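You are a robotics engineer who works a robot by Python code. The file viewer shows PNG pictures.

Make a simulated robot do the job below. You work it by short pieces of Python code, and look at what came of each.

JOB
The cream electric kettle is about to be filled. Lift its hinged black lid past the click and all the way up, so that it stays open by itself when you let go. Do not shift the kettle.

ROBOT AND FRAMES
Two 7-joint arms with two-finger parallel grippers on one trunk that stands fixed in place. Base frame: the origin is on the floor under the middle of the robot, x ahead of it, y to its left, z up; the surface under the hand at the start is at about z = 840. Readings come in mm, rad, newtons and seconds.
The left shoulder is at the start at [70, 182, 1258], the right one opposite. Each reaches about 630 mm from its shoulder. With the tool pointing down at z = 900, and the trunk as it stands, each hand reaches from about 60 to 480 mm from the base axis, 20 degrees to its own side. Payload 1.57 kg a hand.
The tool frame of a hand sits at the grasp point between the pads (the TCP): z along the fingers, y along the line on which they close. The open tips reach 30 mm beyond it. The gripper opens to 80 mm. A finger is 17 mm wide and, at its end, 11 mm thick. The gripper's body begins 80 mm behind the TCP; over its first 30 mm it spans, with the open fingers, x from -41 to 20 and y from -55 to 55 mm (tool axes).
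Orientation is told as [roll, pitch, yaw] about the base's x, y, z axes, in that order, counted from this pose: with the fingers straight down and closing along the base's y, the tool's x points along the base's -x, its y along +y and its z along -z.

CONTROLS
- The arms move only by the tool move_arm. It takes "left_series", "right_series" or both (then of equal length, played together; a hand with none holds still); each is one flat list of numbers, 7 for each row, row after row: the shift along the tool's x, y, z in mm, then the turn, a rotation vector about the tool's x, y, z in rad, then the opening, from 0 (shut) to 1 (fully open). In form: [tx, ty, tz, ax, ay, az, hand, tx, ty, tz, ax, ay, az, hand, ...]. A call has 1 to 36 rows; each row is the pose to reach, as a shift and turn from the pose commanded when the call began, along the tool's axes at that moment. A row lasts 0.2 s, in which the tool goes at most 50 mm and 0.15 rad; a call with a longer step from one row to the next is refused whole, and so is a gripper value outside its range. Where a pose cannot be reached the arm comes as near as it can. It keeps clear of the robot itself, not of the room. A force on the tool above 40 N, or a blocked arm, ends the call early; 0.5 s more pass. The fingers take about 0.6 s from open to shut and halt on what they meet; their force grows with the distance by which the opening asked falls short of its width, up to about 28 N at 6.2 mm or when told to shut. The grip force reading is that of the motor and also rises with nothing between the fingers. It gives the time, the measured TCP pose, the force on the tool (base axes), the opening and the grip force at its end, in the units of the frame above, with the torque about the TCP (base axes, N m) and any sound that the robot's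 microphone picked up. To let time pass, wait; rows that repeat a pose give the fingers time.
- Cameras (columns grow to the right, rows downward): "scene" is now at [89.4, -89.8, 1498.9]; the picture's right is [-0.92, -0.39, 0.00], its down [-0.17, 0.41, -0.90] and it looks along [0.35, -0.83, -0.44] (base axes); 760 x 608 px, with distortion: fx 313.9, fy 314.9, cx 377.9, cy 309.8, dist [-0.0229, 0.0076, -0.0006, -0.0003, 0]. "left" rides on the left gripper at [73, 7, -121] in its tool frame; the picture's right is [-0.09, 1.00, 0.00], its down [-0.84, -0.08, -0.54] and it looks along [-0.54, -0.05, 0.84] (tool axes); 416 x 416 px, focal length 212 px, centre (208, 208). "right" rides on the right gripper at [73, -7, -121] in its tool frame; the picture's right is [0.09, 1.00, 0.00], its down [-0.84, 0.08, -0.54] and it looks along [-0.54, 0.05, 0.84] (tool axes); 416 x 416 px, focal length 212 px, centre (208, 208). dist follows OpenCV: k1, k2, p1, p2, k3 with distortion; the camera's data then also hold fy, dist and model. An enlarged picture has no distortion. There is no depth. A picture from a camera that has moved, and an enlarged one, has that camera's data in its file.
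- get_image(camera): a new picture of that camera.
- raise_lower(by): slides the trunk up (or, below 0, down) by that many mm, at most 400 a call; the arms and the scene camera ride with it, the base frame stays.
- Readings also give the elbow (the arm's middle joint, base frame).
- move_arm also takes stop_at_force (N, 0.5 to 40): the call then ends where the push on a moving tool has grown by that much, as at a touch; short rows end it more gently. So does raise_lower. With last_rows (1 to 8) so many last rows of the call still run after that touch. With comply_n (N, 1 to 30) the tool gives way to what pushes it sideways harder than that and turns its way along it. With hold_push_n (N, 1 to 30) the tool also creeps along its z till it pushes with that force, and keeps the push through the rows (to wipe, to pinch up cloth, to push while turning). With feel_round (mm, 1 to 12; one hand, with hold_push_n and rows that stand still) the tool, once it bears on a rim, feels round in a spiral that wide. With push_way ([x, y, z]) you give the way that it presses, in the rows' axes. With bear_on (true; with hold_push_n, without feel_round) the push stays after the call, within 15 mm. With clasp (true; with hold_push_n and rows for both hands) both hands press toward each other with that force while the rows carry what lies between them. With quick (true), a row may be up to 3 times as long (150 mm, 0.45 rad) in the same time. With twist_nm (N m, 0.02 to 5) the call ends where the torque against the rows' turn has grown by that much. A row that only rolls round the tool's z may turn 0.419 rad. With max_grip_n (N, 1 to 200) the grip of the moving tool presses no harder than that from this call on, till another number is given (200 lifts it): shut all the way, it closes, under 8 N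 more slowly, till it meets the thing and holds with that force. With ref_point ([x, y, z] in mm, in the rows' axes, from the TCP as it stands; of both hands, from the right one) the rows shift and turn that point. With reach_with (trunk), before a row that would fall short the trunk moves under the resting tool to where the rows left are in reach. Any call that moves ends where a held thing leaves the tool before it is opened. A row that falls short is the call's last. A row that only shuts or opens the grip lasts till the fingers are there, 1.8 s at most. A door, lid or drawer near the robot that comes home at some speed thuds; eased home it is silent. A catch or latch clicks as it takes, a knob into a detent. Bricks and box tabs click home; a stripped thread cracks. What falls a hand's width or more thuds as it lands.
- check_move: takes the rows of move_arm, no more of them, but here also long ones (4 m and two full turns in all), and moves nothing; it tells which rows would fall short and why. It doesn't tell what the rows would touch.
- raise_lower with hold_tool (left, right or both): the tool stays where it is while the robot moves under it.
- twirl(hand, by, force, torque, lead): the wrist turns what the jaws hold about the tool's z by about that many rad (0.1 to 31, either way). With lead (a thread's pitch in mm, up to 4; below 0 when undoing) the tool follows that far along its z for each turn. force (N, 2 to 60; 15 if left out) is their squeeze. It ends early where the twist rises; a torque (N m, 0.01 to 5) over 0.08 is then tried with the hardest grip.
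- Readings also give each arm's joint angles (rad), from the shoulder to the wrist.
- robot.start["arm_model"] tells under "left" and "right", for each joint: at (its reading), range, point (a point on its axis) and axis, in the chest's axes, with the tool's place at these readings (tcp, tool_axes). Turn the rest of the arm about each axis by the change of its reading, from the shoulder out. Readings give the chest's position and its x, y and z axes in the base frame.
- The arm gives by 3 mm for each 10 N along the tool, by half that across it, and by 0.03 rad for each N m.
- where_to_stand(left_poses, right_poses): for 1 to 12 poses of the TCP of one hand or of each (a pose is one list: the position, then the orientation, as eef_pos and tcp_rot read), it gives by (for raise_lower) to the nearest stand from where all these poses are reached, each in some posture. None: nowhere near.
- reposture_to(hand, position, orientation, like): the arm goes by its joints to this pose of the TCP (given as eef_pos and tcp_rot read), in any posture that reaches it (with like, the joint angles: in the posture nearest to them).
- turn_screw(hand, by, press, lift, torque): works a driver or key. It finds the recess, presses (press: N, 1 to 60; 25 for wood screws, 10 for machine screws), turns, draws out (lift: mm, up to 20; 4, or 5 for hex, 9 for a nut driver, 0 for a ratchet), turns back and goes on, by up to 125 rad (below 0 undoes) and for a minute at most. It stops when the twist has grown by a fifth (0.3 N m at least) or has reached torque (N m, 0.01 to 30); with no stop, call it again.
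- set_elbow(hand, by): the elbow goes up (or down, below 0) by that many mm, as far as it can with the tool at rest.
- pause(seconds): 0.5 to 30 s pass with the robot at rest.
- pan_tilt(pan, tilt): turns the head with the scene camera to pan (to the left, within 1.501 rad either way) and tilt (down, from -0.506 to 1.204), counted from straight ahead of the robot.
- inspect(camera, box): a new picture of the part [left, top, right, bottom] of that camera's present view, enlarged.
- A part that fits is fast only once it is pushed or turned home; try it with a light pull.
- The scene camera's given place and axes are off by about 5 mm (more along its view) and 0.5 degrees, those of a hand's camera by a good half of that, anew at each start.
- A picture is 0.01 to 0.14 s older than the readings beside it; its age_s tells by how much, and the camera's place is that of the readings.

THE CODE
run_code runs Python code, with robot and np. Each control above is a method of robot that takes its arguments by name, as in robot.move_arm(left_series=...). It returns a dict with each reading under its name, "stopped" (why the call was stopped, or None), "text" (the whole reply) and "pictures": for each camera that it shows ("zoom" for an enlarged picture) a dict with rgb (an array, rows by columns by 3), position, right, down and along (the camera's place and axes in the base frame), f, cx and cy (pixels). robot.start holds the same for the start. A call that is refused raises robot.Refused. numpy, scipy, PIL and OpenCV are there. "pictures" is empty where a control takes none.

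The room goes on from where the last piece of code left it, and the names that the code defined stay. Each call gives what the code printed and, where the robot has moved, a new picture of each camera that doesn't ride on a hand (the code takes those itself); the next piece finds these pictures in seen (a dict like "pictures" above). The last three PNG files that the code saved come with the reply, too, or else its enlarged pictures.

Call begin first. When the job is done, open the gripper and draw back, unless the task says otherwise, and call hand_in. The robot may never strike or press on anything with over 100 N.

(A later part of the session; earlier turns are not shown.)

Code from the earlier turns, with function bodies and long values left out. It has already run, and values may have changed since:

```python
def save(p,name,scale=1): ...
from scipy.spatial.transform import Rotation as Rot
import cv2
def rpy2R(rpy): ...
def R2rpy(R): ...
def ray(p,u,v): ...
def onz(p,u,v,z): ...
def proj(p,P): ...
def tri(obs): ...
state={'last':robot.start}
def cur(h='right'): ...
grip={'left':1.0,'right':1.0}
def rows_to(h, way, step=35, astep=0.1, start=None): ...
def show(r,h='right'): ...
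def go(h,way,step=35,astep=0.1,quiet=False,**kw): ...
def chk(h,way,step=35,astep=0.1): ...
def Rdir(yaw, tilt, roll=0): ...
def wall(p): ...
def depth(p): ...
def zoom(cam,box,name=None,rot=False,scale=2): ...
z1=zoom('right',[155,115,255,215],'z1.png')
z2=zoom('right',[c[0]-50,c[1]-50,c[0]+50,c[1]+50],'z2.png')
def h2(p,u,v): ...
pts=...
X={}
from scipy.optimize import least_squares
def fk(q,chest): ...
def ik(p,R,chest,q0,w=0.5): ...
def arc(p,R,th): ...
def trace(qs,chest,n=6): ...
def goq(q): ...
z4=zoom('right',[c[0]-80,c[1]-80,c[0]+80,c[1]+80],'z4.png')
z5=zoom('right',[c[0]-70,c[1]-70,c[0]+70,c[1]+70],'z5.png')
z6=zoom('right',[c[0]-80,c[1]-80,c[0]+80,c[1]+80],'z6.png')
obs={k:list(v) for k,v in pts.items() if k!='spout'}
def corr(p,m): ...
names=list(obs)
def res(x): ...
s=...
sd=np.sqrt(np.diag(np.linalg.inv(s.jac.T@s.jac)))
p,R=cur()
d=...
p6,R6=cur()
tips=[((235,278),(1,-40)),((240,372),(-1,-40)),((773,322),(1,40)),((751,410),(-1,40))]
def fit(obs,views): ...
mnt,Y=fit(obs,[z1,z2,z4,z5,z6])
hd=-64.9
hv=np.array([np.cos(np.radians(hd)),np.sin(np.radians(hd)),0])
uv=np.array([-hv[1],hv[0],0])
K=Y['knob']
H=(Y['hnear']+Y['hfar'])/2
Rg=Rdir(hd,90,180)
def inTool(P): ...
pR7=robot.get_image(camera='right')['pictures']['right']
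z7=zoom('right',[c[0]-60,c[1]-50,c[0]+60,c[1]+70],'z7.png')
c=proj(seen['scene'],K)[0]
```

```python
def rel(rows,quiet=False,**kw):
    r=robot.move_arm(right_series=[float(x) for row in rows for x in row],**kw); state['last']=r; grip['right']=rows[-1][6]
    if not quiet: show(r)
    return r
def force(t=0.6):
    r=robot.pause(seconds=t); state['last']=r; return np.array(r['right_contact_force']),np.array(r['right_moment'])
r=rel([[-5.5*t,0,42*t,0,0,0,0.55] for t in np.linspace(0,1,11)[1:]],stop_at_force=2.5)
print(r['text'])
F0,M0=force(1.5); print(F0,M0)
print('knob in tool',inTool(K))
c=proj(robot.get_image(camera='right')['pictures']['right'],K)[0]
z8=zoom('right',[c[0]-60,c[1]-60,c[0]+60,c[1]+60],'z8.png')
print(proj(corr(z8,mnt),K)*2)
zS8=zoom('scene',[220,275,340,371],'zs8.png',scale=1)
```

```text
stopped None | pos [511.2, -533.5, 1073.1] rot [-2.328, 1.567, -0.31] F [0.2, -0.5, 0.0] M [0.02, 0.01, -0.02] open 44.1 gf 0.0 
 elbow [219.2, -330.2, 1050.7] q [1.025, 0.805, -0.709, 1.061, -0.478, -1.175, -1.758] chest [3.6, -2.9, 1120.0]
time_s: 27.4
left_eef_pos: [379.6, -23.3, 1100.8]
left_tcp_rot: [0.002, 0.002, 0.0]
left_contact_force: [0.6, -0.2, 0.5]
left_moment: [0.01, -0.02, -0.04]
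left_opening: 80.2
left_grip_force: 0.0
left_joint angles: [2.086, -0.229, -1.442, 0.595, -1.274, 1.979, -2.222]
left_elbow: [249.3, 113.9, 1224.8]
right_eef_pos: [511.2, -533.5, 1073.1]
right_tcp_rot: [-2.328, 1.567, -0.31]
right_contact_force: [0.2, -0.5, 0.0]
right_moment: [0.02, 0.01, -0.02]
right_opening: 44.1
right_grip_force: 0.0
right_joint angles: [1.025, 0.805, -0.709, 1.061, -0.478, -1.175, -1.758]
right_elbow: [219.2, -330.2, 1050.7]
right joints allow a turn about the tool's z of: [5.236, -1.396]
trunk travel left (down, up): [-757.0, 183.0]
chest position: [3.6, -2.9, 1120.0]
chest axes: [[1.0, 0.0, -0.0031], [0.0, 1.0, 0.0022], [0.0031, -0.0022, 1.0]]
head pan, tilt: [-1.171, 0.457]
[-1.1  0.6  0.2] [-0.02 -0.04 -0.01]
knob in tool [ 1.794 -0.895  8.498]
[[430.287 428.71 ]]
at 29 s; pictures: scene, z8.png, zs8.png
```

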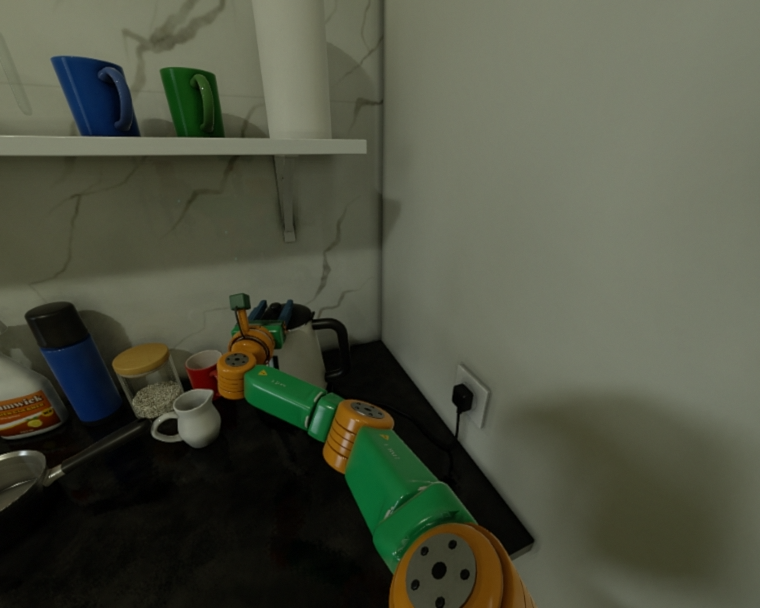

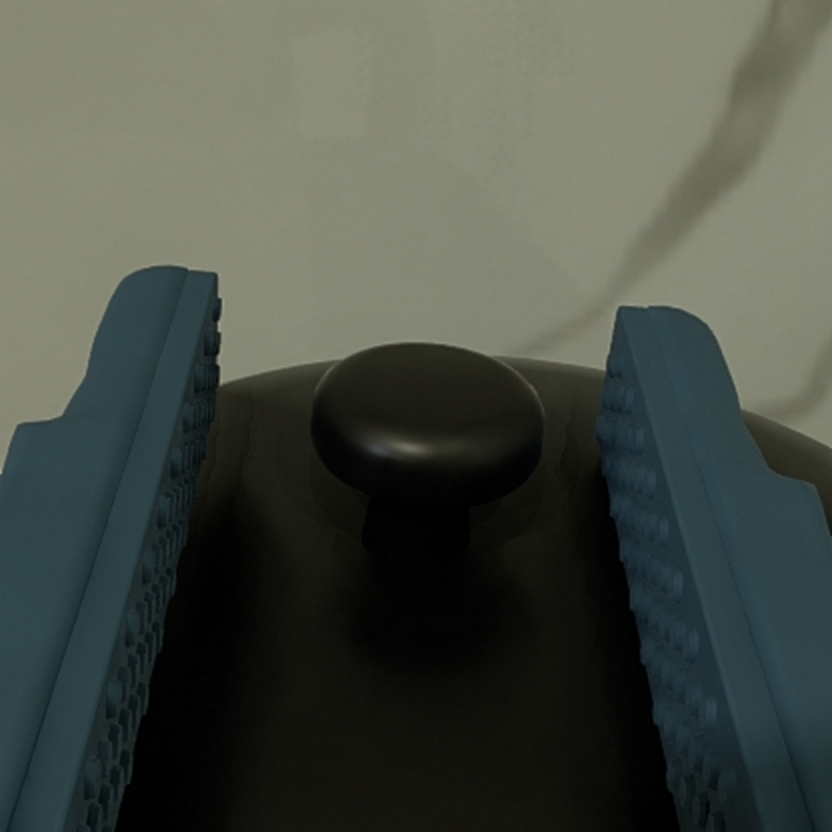

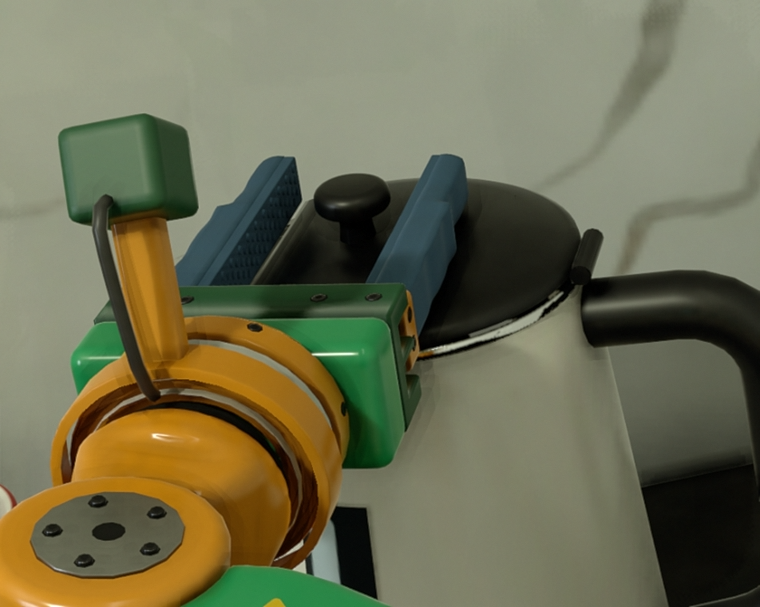

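```python
r=rel([[0.7,-0.5,0,0,0,0,0.42],[1.4,-1.0,0,0,0,0,0.42],[1.4,-1.0,0,0,0,0,0.42]])
print('knob in tool',inTool(K)); print(force(1.0))
r=rel([[0,0,0,0,0,0,0.0]]*3,max_grip_n=6)
print(force(1.0),state['last']['right_opening'],state['last']['right_grip_force'])
print('knob in tool',inTool(K))
z9=zoom('right',[c[0]-60,c[1]-60,c[0]+60,c[1]+60],'z9.png')
zS9=zoom('scene',[220,275,340,371],'zs9.png',scale=1)
```

```text
stopped None | pos [512.2, -529.9, 1075.6] rot [-2.18, 1.566, -0.166] F [0.1, -0.1, 0.6] M [-0.02, 0.0, 0.01] open 34.2 gf 0.0 
 elbow [218.2, -328.6, 1051.8] q [1.033, 0.799, -0.709, 1.054, -0.478, -1.173, -1.763] chest [3.7, -2.8, 1120.0]
knob in tool [-0.499  1.501 11.308]
(array([-0.3, -0.7,  0.7]), array([-0.01,  0.  , -0.02]))
stopped None | pos [511.0, -532.5, 1076.7] rot [-0.207, 1.567, 1.803] F [-2.7, -0.4, -0.5] M [0.01, 0.02, -0.03] open 23.7 gf 5.7 
 elbow [220.0, -326.2, 1051.0] q [1.042, 0.792, -0.709, 1.04, -0.475, -1.176, -1.772] chest [0.8, -3.3, 1120.7]
(array([-2.9, -0.7,  0.7]), array([ 0.  , -0.03, -0.04])) 23.7 4.9
knob in tool [-1.513 -0.655  9.439]
at 34 s; pictures: scene, z9.png, zs9.png
```

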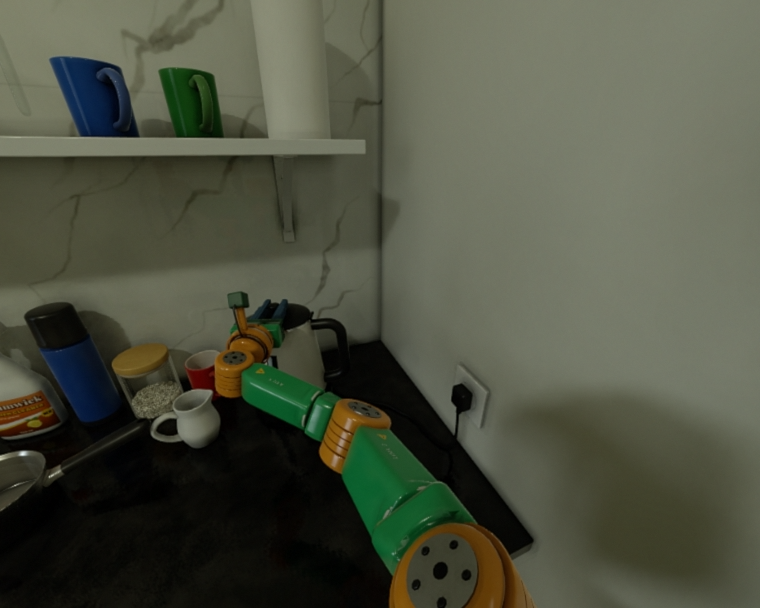

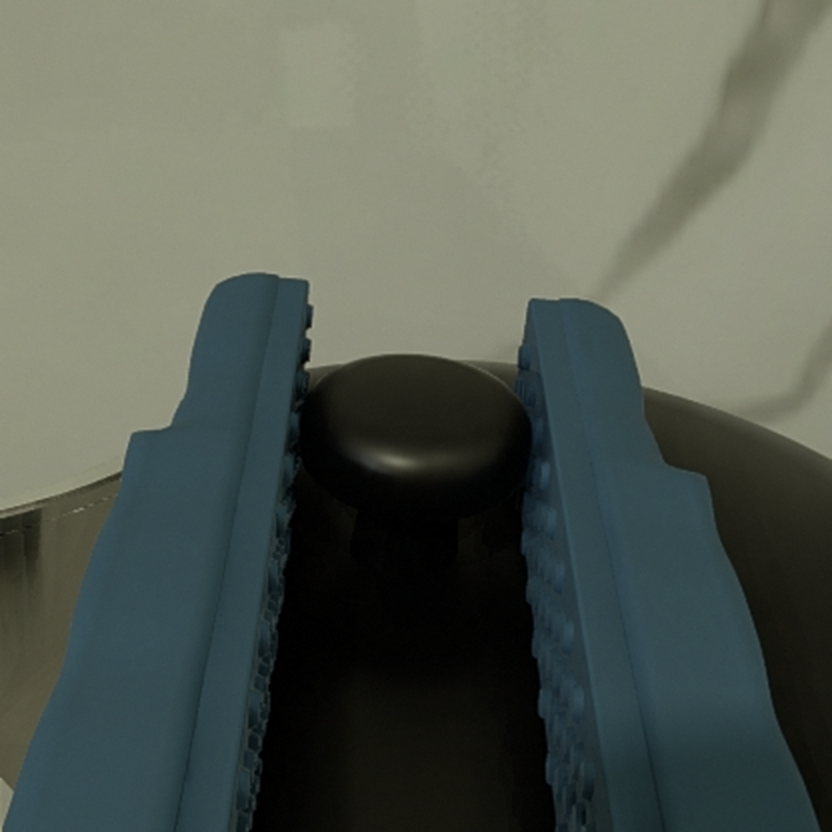

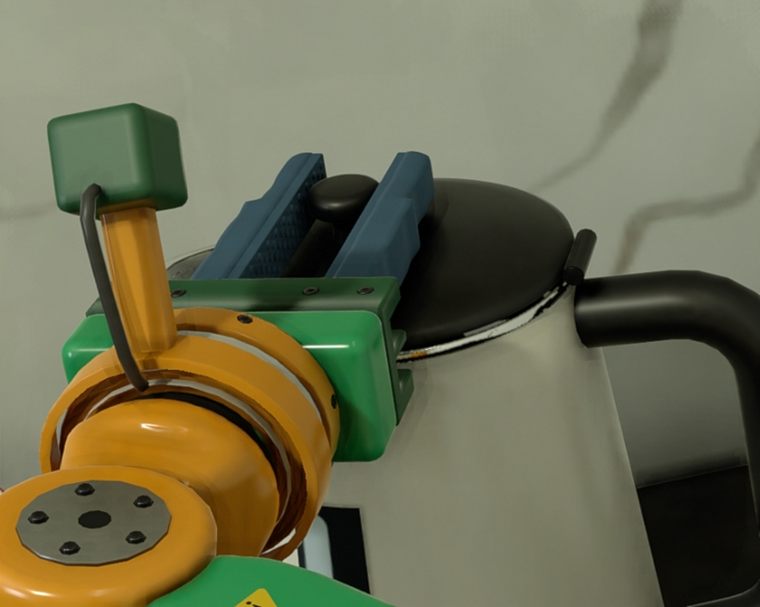

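```python
def FT(t=1.0):
    F,M=force(t); p,R=cur(); print('  Ftool',(R.T@F).round(1),'Mtool',(R.T@M).round(2),'open',state['last']['right_opening'],'gf',state['last']['right_grip_force']); return R.T@F
r=rel([[0,1.3,0,0,0,0,0.0]]*2); FT()
r=rel([[0,0,0,0,0,0,0.0]]*3,max_grip_n=16); FT()
zS10=zoom('scene',[220,275,340,371],'zs10.png',scale=1)
def shift(a,b,box):
    x0,y0,x1,y1=box
    A=cv2.cvtColor(np.asarray(a['rgb']).astype(np.uint8),cv2.COLOR_RGB2GRAY);B=cv2.cvtColor(np.asarray(b['rgb']).astype(np.uint8),cv2.COLOR_RGB2GRAY)
    m=cv2.matchTemplate(B,A[y0:y1,x0:x1],cv2.TM_CCOEFF_NORMED); _,mx,_,l=cv2.minMaxLoc(m); return (l[0]-x0,l[1]-y0,round(mx,2))
for z in [zS9,zS10]: print('handle',shift(zS8,z,(570,260,740,400)),'wall',shift(zS8,z,(600,10,740,230)))
```

```text
stopped None | pos [510.7, -532.5, 1076.6] rot [-0.349, 1.564, 1.662] F [-3.1, 0.1, 0.1] M [0.01, -0.06, -0.07] open 23.7 gf 6.0 
 elbow [220.4, -326.9, 1051.4] q [1.037, 0.799, -0.707, 1.052, -0.471, -1.18, -1.773] chest [3.0, -3.6, 1121.3]
  Ftool [ 0.2  2.7 -0.7] Mtool [-0.05  0.03  0.01] open 23.7 gf 5.6
stopped None | pos [510.6, -532.5, 1076.6] rot [-2.297, 1.568, -0.289] F [-0.3, -0.3, -0.2] M [0.0, -0.08, 0.02] open 23.2 gf 15.8 
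 elbow [219.3, -332.8, 1051.5] q [1.031, 0.801, -0.709, 1.054, -0.48, -1.178, -1.763] chest [3.3, -3.2, 1121.3]
  Ftool [0.9 0.8 0.2] Mtool [ 0.02 -0.    0.04] open 23.2 gf 15.7
handle (-7, 0, 1.0) wall (-4, 1, 0.99)
handle (-2, 1, 1.0) wall (-1, 0, 0.99)
at 37 s; pictures: scene, zs10.png
```

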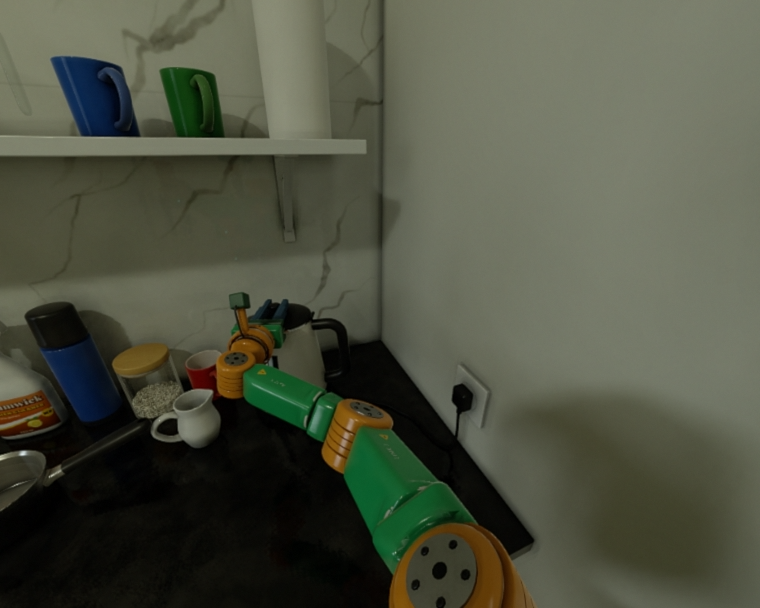

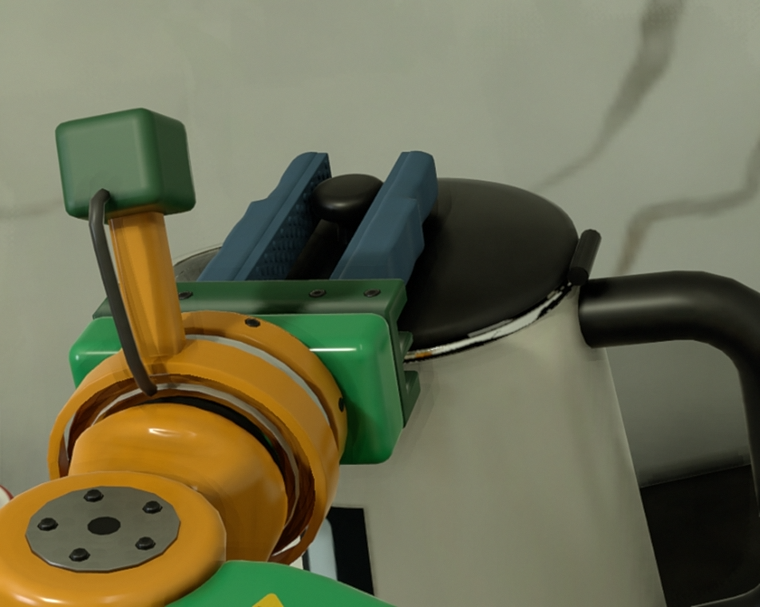

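```python
HT=np.array([-23.4,74.0,9.0]); theta=0.0
def sounds(r):
    s=[l for l in r['text'].split('\n') if any(w in l.lower() for w in ['sound','click','heard','microphone','thud'])]
    if s: print('  SOUND',s)
def turn(deg,n=3,corr=(0,0,0),**kw):
    global theta
    rows=[[corr[0]*t,corr[1]*t,corr[2]*t,0,0,np.radians(deg)*t,0] for t in np.linspace(0,1,n+1)[1:]]
    r=rel(rows,quiet=True,ref_point=[float(x) for x in HT],**kw); theta+=deg
    p,R=cur(); ang=np.degrees(np.arctan2(-R[:,0]@uv,R[2,0]))
    print('theta',theta,'meas',round(ang,1),'stopped',r['stopped'],'hinge',(p+R@HT-H).round(1),'F',(R.T@np.array(r['right_contact_force'])).round(1)); sounds(r)
    F=FT(0.6); sounds(state['last']); return F
for i in range(4):
    F=turn(1.5)
    if np.linalg.norm(F)>7: break
zS11=zoom('scene',[220,275,340,371],'zs11.png',scale=1)
print('handle',shift(zS8,zS11,(590,260,740,400)),'wall',shift(zS8,zS11,(600,10,740,230)))
```

```text
theta 1.5 meas 1.7 stopped None hinge [ 0.8  0.6 -2. ] F [-1.4  1.3 -0.2]
  Ftool [-1.5  0.5 -0.7] Mtool [-0.   -0.01  0.05] open 23.2 gf 15.7
theta 3.0 meas 3.1 stopped None hinge [-0.1  0.8 -2.5] F [-1.2  1.5 -0.8]
  Ftool [-1.3  1.3 -0.7] Mtool [ 0.03 -0.06  0.05] open 23.2 gf 15.4
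theta 4.5 meas 4.6 stopped None hinge [ 0.1  0.9 -1.5] F [-2.7 -0.2 -1.2]
  Ftool [-3.   1.5 -1. ] Mtool [ 0.02 -0.01  0.1 ] open 23.2 gf 15.8
theta 6.0 meas 6.5 stopped None hinge [ 0.3  0.6 -1.1] F [-0.8 -1.1  0.1]
  Ftool [-1.7 -1.1 -0.5] Mtool [ 0.03 -0.02  0.08] open 23.2 gf 15.5
handle (0, 0, 1.0) wall (1, 0, 0.99)
at 43 s; pictures: scene, zs11.png
```

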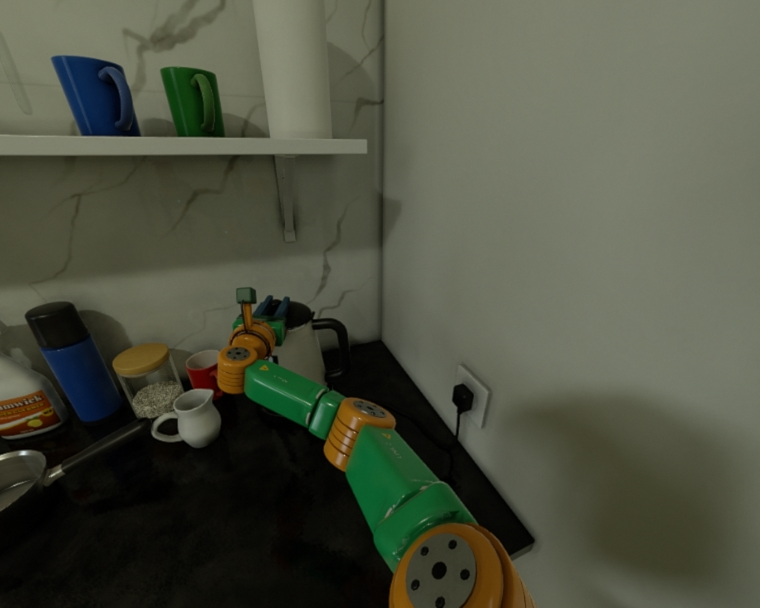

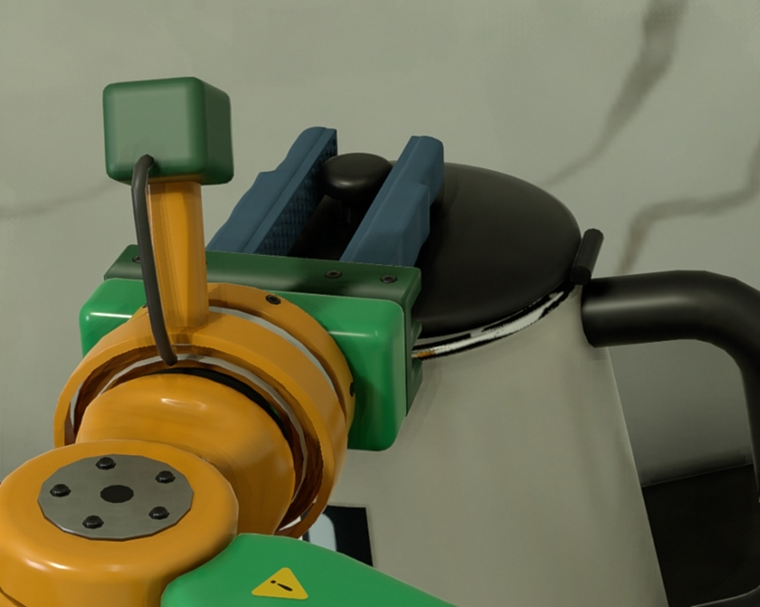

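```python
def adm(F):
    rad=np.array([-HT[0],-HT[1],0]); rad/=np.linalg.norm(rad)
    db=lambda f:np.sign(f)*min(1.0,0.4*max(0,abs(f)-1.0))
    return rad*db(F@rad)+np.array([0,0,db(F[2])])
def look(name):
    z=zoom('scene',[220,275,340,371]); print('handle',shift(zS8,z,(620,290,740,420)),'wall',shift(zS8,z,(620,10,740,200)))
    zb=zoom('scene',[200,255,400,415],name,scale=1); return z
for i in range(8):
    F=turn(3 if i<4 else 4.5,corr=adm(F))
    if np.linalg.norm(F)>6: break
z=zoom('right',[c[0]-100,c[1]-100,c[0]+100,c[1]+100],'zr.png')
z=look('zs12.png')
```

```text
theta 9.0 meas 9.3 stopped None hinge [-0.3 -0.1 -2.2] F [-1.6 -1.8  0.8]
  Ftool [-0.3 -2.  -0.8] Mtool [ 0.03 -0.03  0.07] open 23.2 gf 15.8
theta 12.0 meas 12.3 stopped None hinge [ 0.5  0.1 -1.1] F [-0.8 -0.4 -0.1]
  Ftool [-1.8 -0.8  0.1] Mtool [-0.04 -0.04  0.12] open 23.2 gf 15.2
theta 15.0 meas 15.5 stopped None hinge [ 0.3 -0.3 -0.8] F [-0.9  0.2 -0.6]
  Ftool [-1.9 -0.8 -0.6] Mtool [-0.04 -0.    0.11] open 23.2 gf 14.7
theta 18.0 meas 18.0 stopped None hinge [-0.2  0.8 -2.8] F [ 2.2 -2.2  1.5]
  Ftool [ 0.5 -0.6  1.3] Mtool [ 0.03 -0.01 -0.1 ] open 23.2 gf 15.7
theta 22.5 meas 22.6 stopped None hinge [ 1.8 -0.1 -1.2] F [-1.1 -0.5 -0.6]
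  Ftool [-0.1 -0.4 -0.8] Mtool [0.06 0.05 0.02] open 23.2 gf 15.4
theta 27.0 meas 27.2 stopped None hinge [ 0.4  1.6 -1.7] F [ 0.4 -2.4  0.4]
  Ftool [-0.5 -1.5  0.5] Mtool [-0.03 -0.02  0.05] open 23.2 gf 15.5
theta 31.5 meas 31.6 stopped None hinge [-0.4  0.2 -0.4] F [ 1.9 -3.1  0.7]
  Ftool [ 1.5 -3.5  1.1] Mtool [-0.   -0.02 -0.07] open 23.2 gf 15.9
theta 36.0 meas 36.3 stopped None hinge [ 2.   1.  -0.8] F [-0.7 -0.4  0.7]
  Ftool [-1.3  0.1 -0.1] Mtool [-0.01  0.02  0.09] open 23.2 gf 14.9
handle (-1, 0, 0.99) wall (0, 0, 0.99)
at 55 s; pictures: scene, zr.png, zs12.png
```

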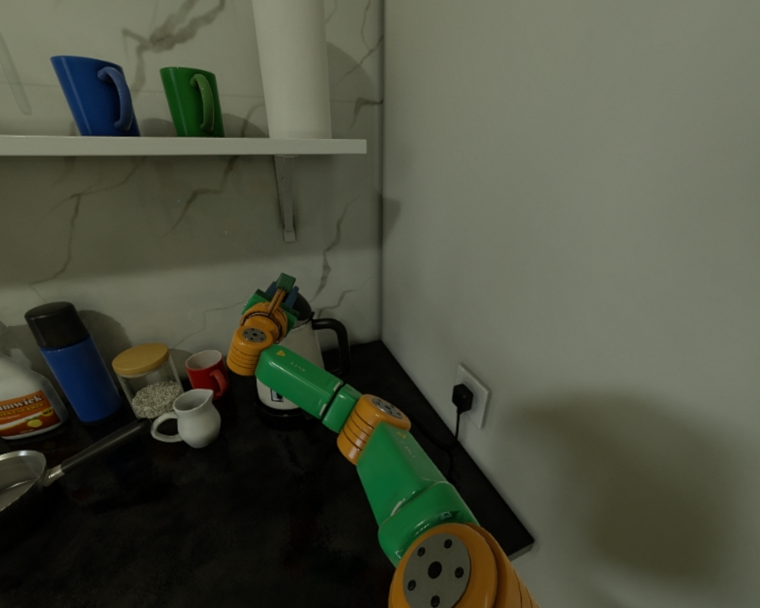

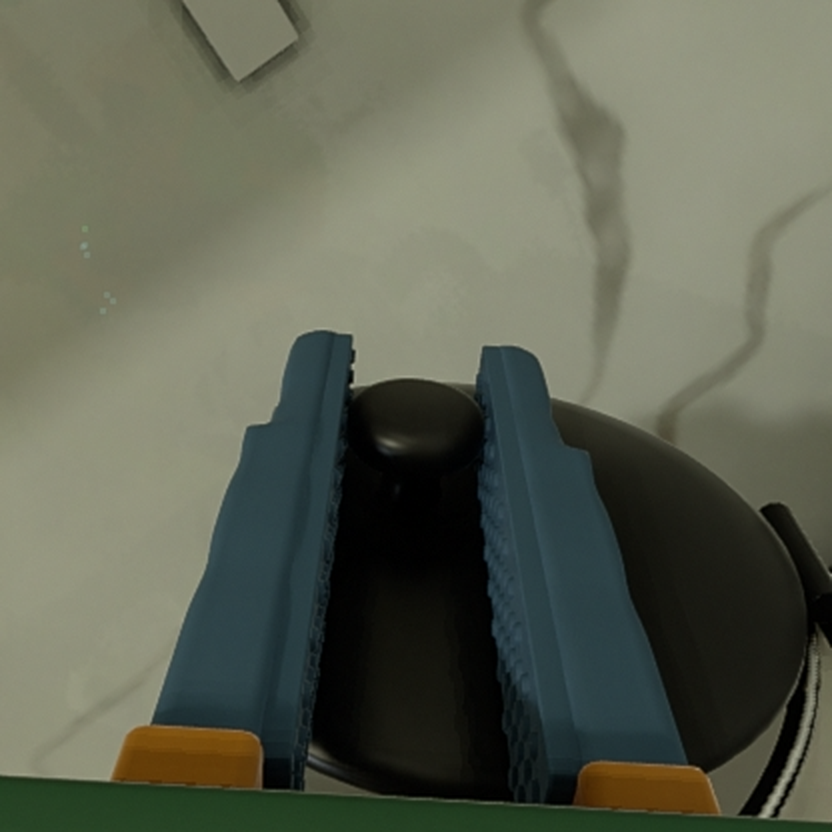

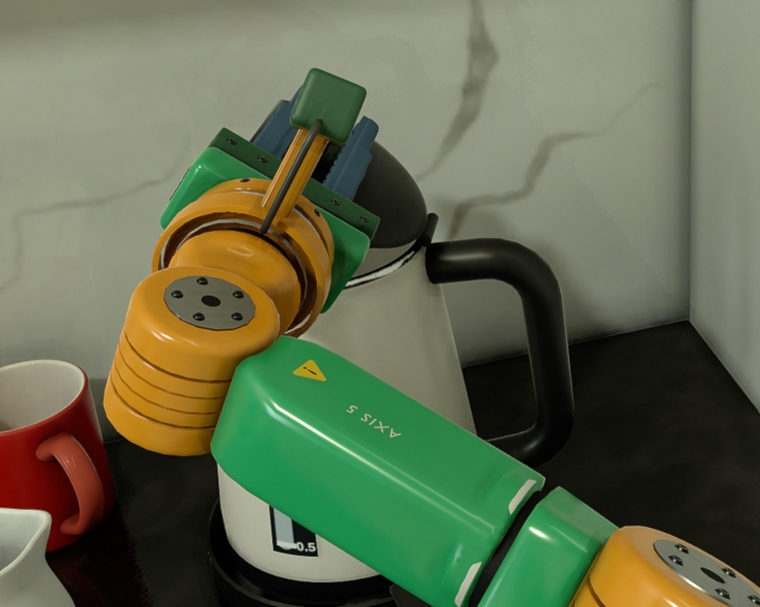

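```python
def sounds(r):
    s=[l for l in r['text'].split('\n') if not l.startswith(('time_s','left_','right_','right joints','trunk travel','chest','head pan'))]
    if s: print('  NOTE',s)
for i in range(10):
    F=turn(4.4,corr=adm(F))
    if np.linalg.norm(F)>5.5 or F[0]<-3.5: break
show(state['last'])
z=zoom('right',[c[0]-100,c[1]-100,c[0]+140,c[1]+140],'zr.png')
z=look('zs13.png')
```

```text
theta 40.4 meas 40.8 stopped None hinge [-0.4  1.3 -0.9] F [ 1.6 -2.6  1.3]
  Ftool [ 1.8 -2.7  1.1] Mtool [ 0.05 -0.01 -0.04] open 23.2 gf 15.4
theta 44.8 meas 45.1 stopped None hinge [ 0.6  1.6 -0.2] F [-0.8 -0.8 -0.9]
  Ftool [-1.6  0.8 -0.8] Mtool [0.08 0.01 0.07] open 23.2 gf 15.0
theta 49.199999999999996 meas 49.3 stopped None hinge [0.9 0.8 1. ] F [-1.  -0.3 -1.2]
  Ftool [ 0.  -0.3 -1. ] Mtool [-0.    0.03  0.06] open 23.2 gf 15.4
theta 53.599999999999994 meas 53.7 stopped None hinge [1.2 1.1 1. ] F [-0.2  1.3  0.1]
  Ftool [-0.5  0.8  0.9] Mtool [ 0.03 -0.02  0.03] open 23.2 gf 16.0
theta 57.99999999999999 meas 58.3 stopped None hinge [0.6 1.4 0.9] F [-0.5 -2.9  1.8]
  Ftool [ 1.5 -3.2  0.7] Mtool [-0.05  0.02  0.  ] open 23.2 gf 15.9
theta 62.39999999999999 meas 62.7 stopped None hinge [0.8 0.8 1.7] F [-0.6 -1.2  0.1]
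  Ftool [-1.7  1.   0.2] Mtool [ 0.07 -0.04  0.13] open 23.2 gf 15.4
theta 66.8 meas 66.9 stopped None hinge [1.1 1.3 0.7] F [-1.5  1.3 -0.7]
  Ftool [-0.1 -0.2 -0.6] Mtool [ 0.03 -0.01  0.05] open 23.2 gf 15.0
theta 71.2 meas 71.4 stopped None hinge [0.2 2.1 0.1] F [ 0.1 -0.1  0.7]
  Ftool [-0.1 -0.8  1.9] Mtool [ 0.01 -0.01  0.03] open 23.2 gf 15.7
theta 75.60000000000001 meas 75.7 stopped None hinge [0.6 1.3 1.6] F [-0.9 -1.2 -0.3]
  Ftool [-0.1 -3.5 -0.8] Mtool [-0.03  0.    0.05] open 23.2 gf 15.0
theta 80.00000000000001 meas 80.2 stopped None hinge [1.  1.4 1.2] F [-1.4  0.8 -1.6]
  Ftool [-1.   1.2 -0.6] Mtool [ 0.01 -0.04  0.06] open 23.2 gf 15.5
stopped None | pos [436.3, -567.9, 1131.1] rot [-1.567, 0.173, 0.447] F [0.4, 0.9, -1.3] M [0.02, -0.06, 0.04] open 23.2 gf 15.5 
 elbow [162.6, -360.8, 1039.2] q [0.672, 0.984, -0.113, 1.527, -0.34, -1.222, -0.764] chest [2.5, -2.8, 1121.2]
handle (3, 2, 0.87) wall (-39, 40, 0.64)
at 70 s; pictures: scene, zr.png, zs13.png
```

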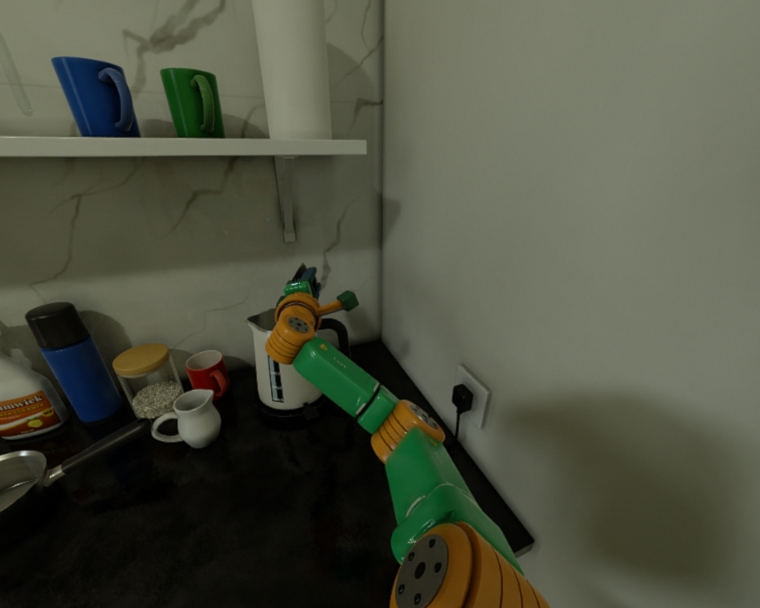

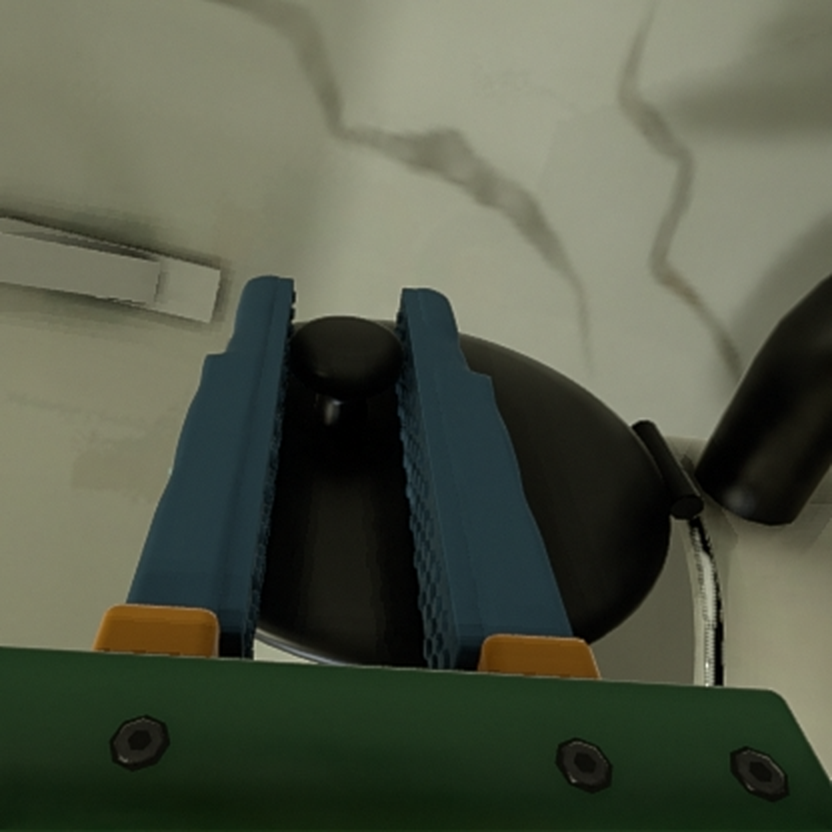

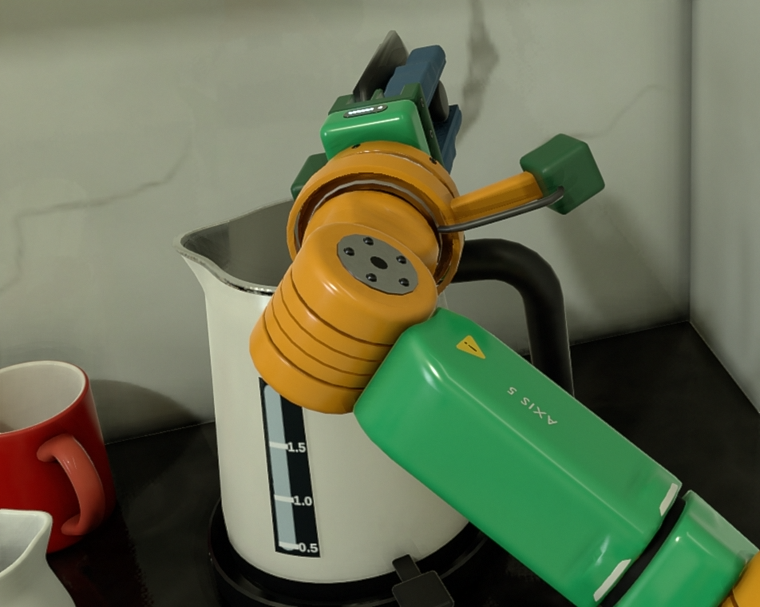

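```python
zref=zoom('scene',[195,300,295,380],'zref.png',scale=1)
def tau():
    r=state['last']; p,R=cur(); F=R.T@np.array(r['right_contact_force']); M=R.T@np.array(r['right_moment'])
    return M[2]+np.cross(-HT/1000,F)[2]
def kshift():
    z=zoom('scene',[195,300,295,380]); a=shift(zref,z,(380,100,500,260)); b=shift(zref,z,(0,370,220,560)); return a,b
for i in range(8):
    F=turn(2,corr=adm(F)); t=tau(); a,b=kshift(); print('   tau',round(t,3),'spout',a,'mug',b)
    if np.linalg.norm(F)>5.5 or t<-0.17 or np.hypot(a[0]-b[0],a[1]-b[1])>7: break
z=zoom('right',[c[0]-100,c[1]-100,c[0]+140,c[1]+140],'zr.png')
zb=zoom('scene',[200,255,400,415],'zs14.png',scale=1)
```

```text
theta 82.00000000000001 meas 82.0 stopped None hinge [0.6 0.8 1.7] F [-1.   1.8 -0.9]
  Ftool [-0.3  1.1 -0.8] Mtool [ 0.02 -0.01 -0.06] open 23.2 gf 15.5
   tau -0.06 spout (-2, 1, 1.0) mug (0, 0, 1.0)
theta 84.00000000000001 meas 83.8 stopped None hinge [1.7 0.6 2.3] F [-0.4 -2.5 -0.3]
  Ftool [-0.6 -2.8 -1.6] Mtool [-0.08 -0.02 -0.07] open 23.2 gf 15.8
   tau -0.18 spout (6, -1, 1.0) mug (1, 1, 1.0)
at 73 s; pictures: scene, zref.png, zr.png, zs14.png
```

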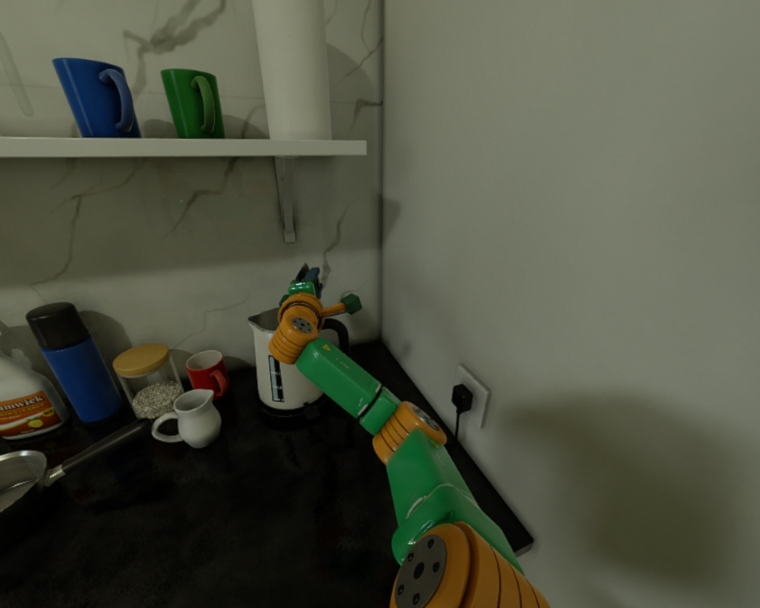

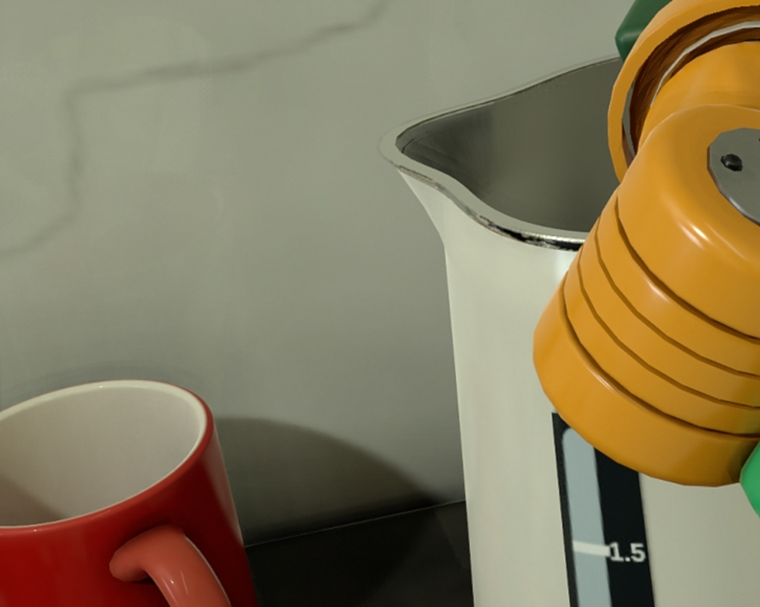

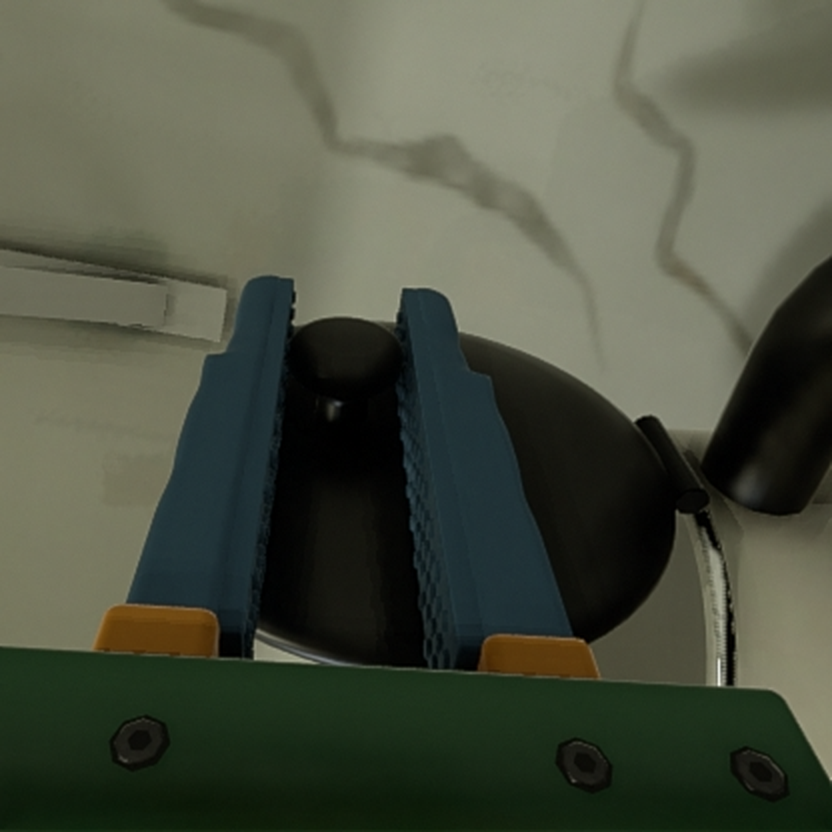

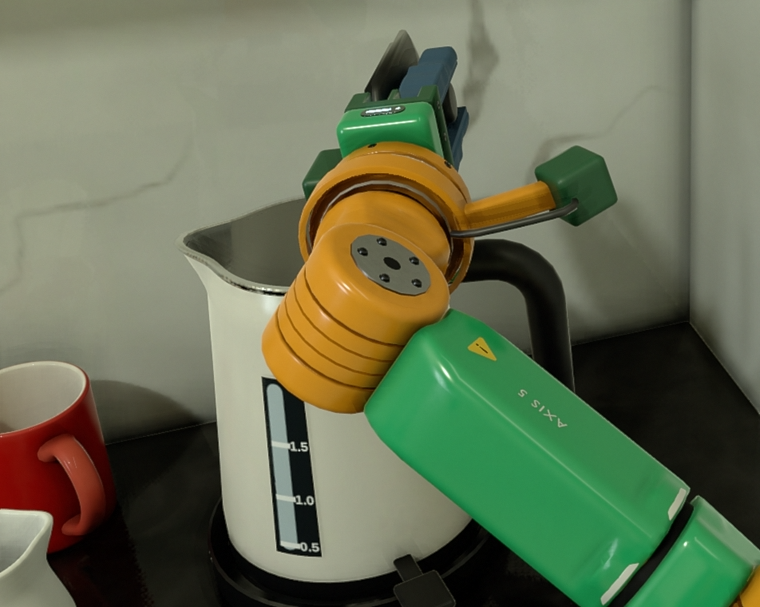

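```python
FT(2.0); print(tau(),kshift())
zh0=zoom('right',[c[0]-40,c[1]-60,c[0]+130,c[1]+110],'zh0.png')
def hshift():
    z=zoom('right',[c[0]-40,c[1]-60,c[0]+130,c[1]+110]); return z
hs=[zh0]
for i in range(3):
    F=turn(1.5,corr=adm(F)); t=tau(); a,b=kshift(); print('   tau',round(t,3),'spout',a,'mug',b); hs.append(hshift())
    if np.linalg.norm(F)>6 or t<-0.4 or np.hypot(a[0]-b[0],a[1]-b[1])>12: break
save(hs[-1],'zh1.png',2)
zb=zoom('scene',[200,255,400,415],'zs15.png',scale=1)
```

```text
Ftool [-0.7 -3.4 -1.1] Mtool [-0.11  0.01 -0.06] open 23.1 gf 15.2
-0.19122767308190716 ((6, -1, 1.0), (1, 1, 1.0))
theta 85.50000000000001 meas 85.5 stopped None hinge [1.6 1.9 2.5] F [-0.9 -0.3  1. ]
  Ftool [-1.2 -0.4  0.5] Mtool [ 0.04 -0.03 -0.12] open 23.1 gf 15.2
   tau -0.213 spout (9, -5, 1.0) mug (0, 0, 1.0)
theta 87.00000000000001 meas 87.0 stopped None hinge [0.4 0.7 2.1] F [-1.  -2.9 -0.5]
  Ftool [-1.2 -2.3 -0.3] Mtool [-0.02  0.01 -0.09] open 23.1 gf 16.1
   tau -0.233 spout (15, -8, 0.99) mug (0, 1, 1.0)
at 78 s; pictures: scene, zh0.png, zh1.png, zs15.png
```

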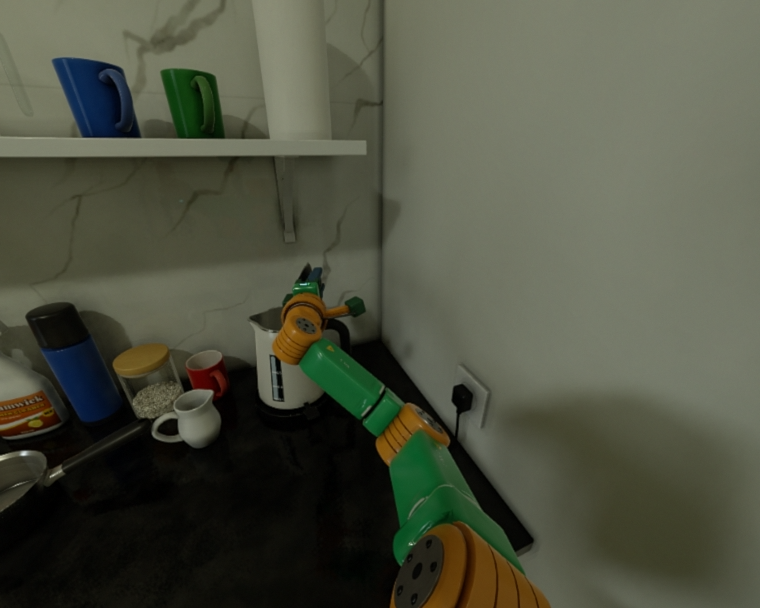

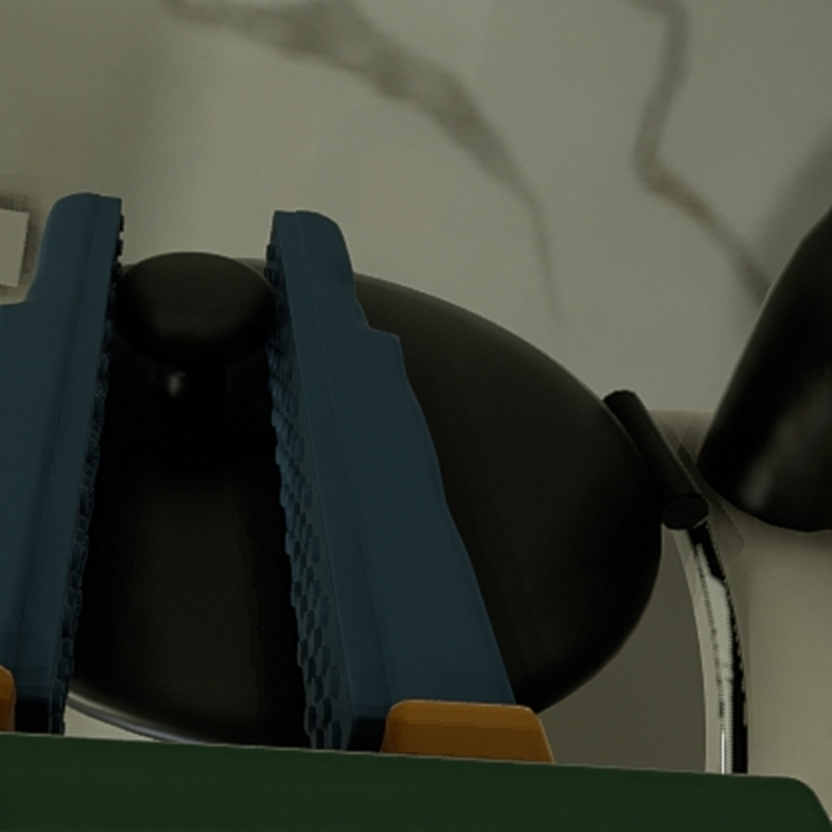

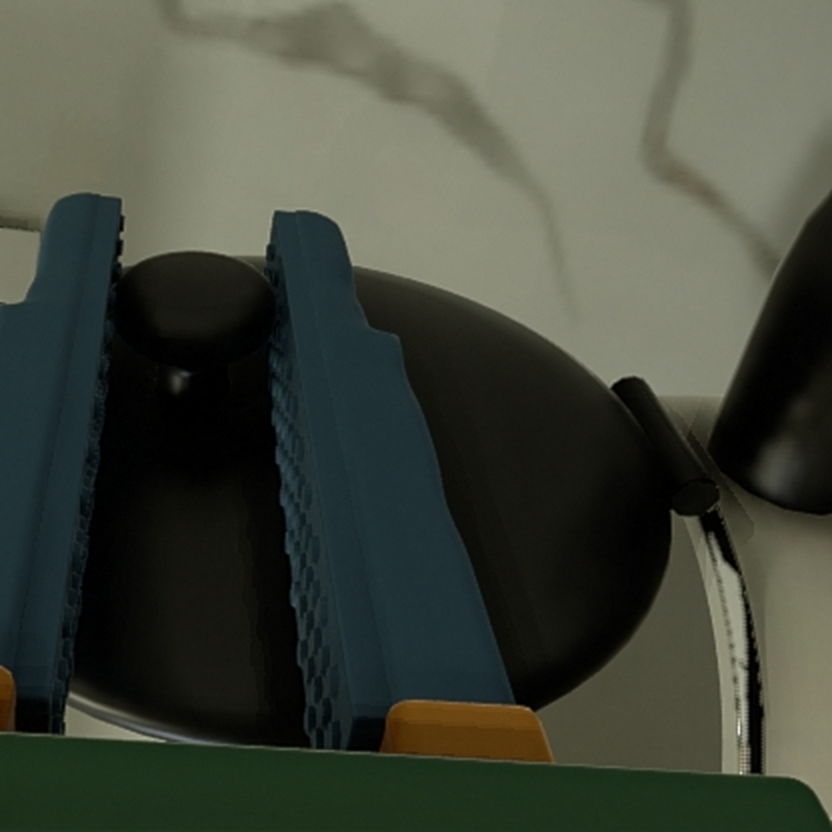

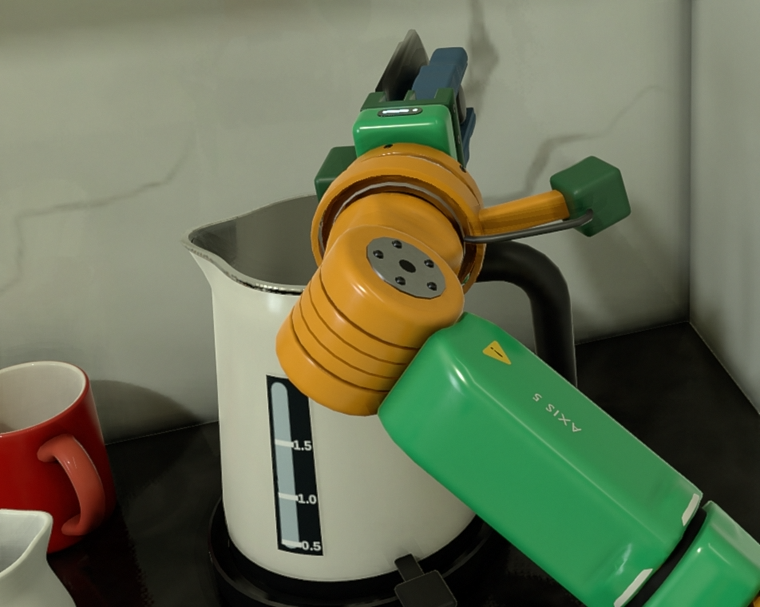

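```python
for d in [-1.5,-1.5,-1.3]:
    F=turn(d,corr=adm(F)); t=tau(); a,b=kshift(); print('   tau',round(t,3),'spout',a,'mug',b)
zh2=hshift(); save(zh2,'zh2.png',2)
zb=zoom('scene',[200,255,400,415],'zs16.png',scale=1)
```

```text
theta 85.50000000000001 meas 85.8 stopped None hinge [2.2 1.4 2.7] F [-0.7 -0.3 -0.8]
  Ftool [-2.1  0.4  0.2] Mtool [ 0.05 -0.07  0.11] open 23.1 gf 15.6
   tau -0.036 spout (9, -4, 1.0) mug (0, 0, 1.0)
theta 84.00000000000001 meas 84.4 stopped None hinge [1.6 0.6 2.5] F [-2.3  0.2  1.1]
  Ftool [-1.9  0.1  0.7] Mtool [-0.05 -0.04  0.14] open 22.9 gf 15.8
   tau -0.001 spout (6, -1, 1.0) mug (0, 0, 1.0)
theta 82.70000000000002 meas 83.0 stopped None hinge [2.1 0.8 2.2] F [-2.3  5.4 -0.8]
  Ftool [-1.2  5.3 -0. ] Mtool [ 0.08 -0.05  0.03] open 23.0 gf 15.5
   tau 0.065 spout (1, 2, 0.99) mug (0, -1, 0.99)
at 83 s; pictures: scene, zh2.png, zs16.png
```

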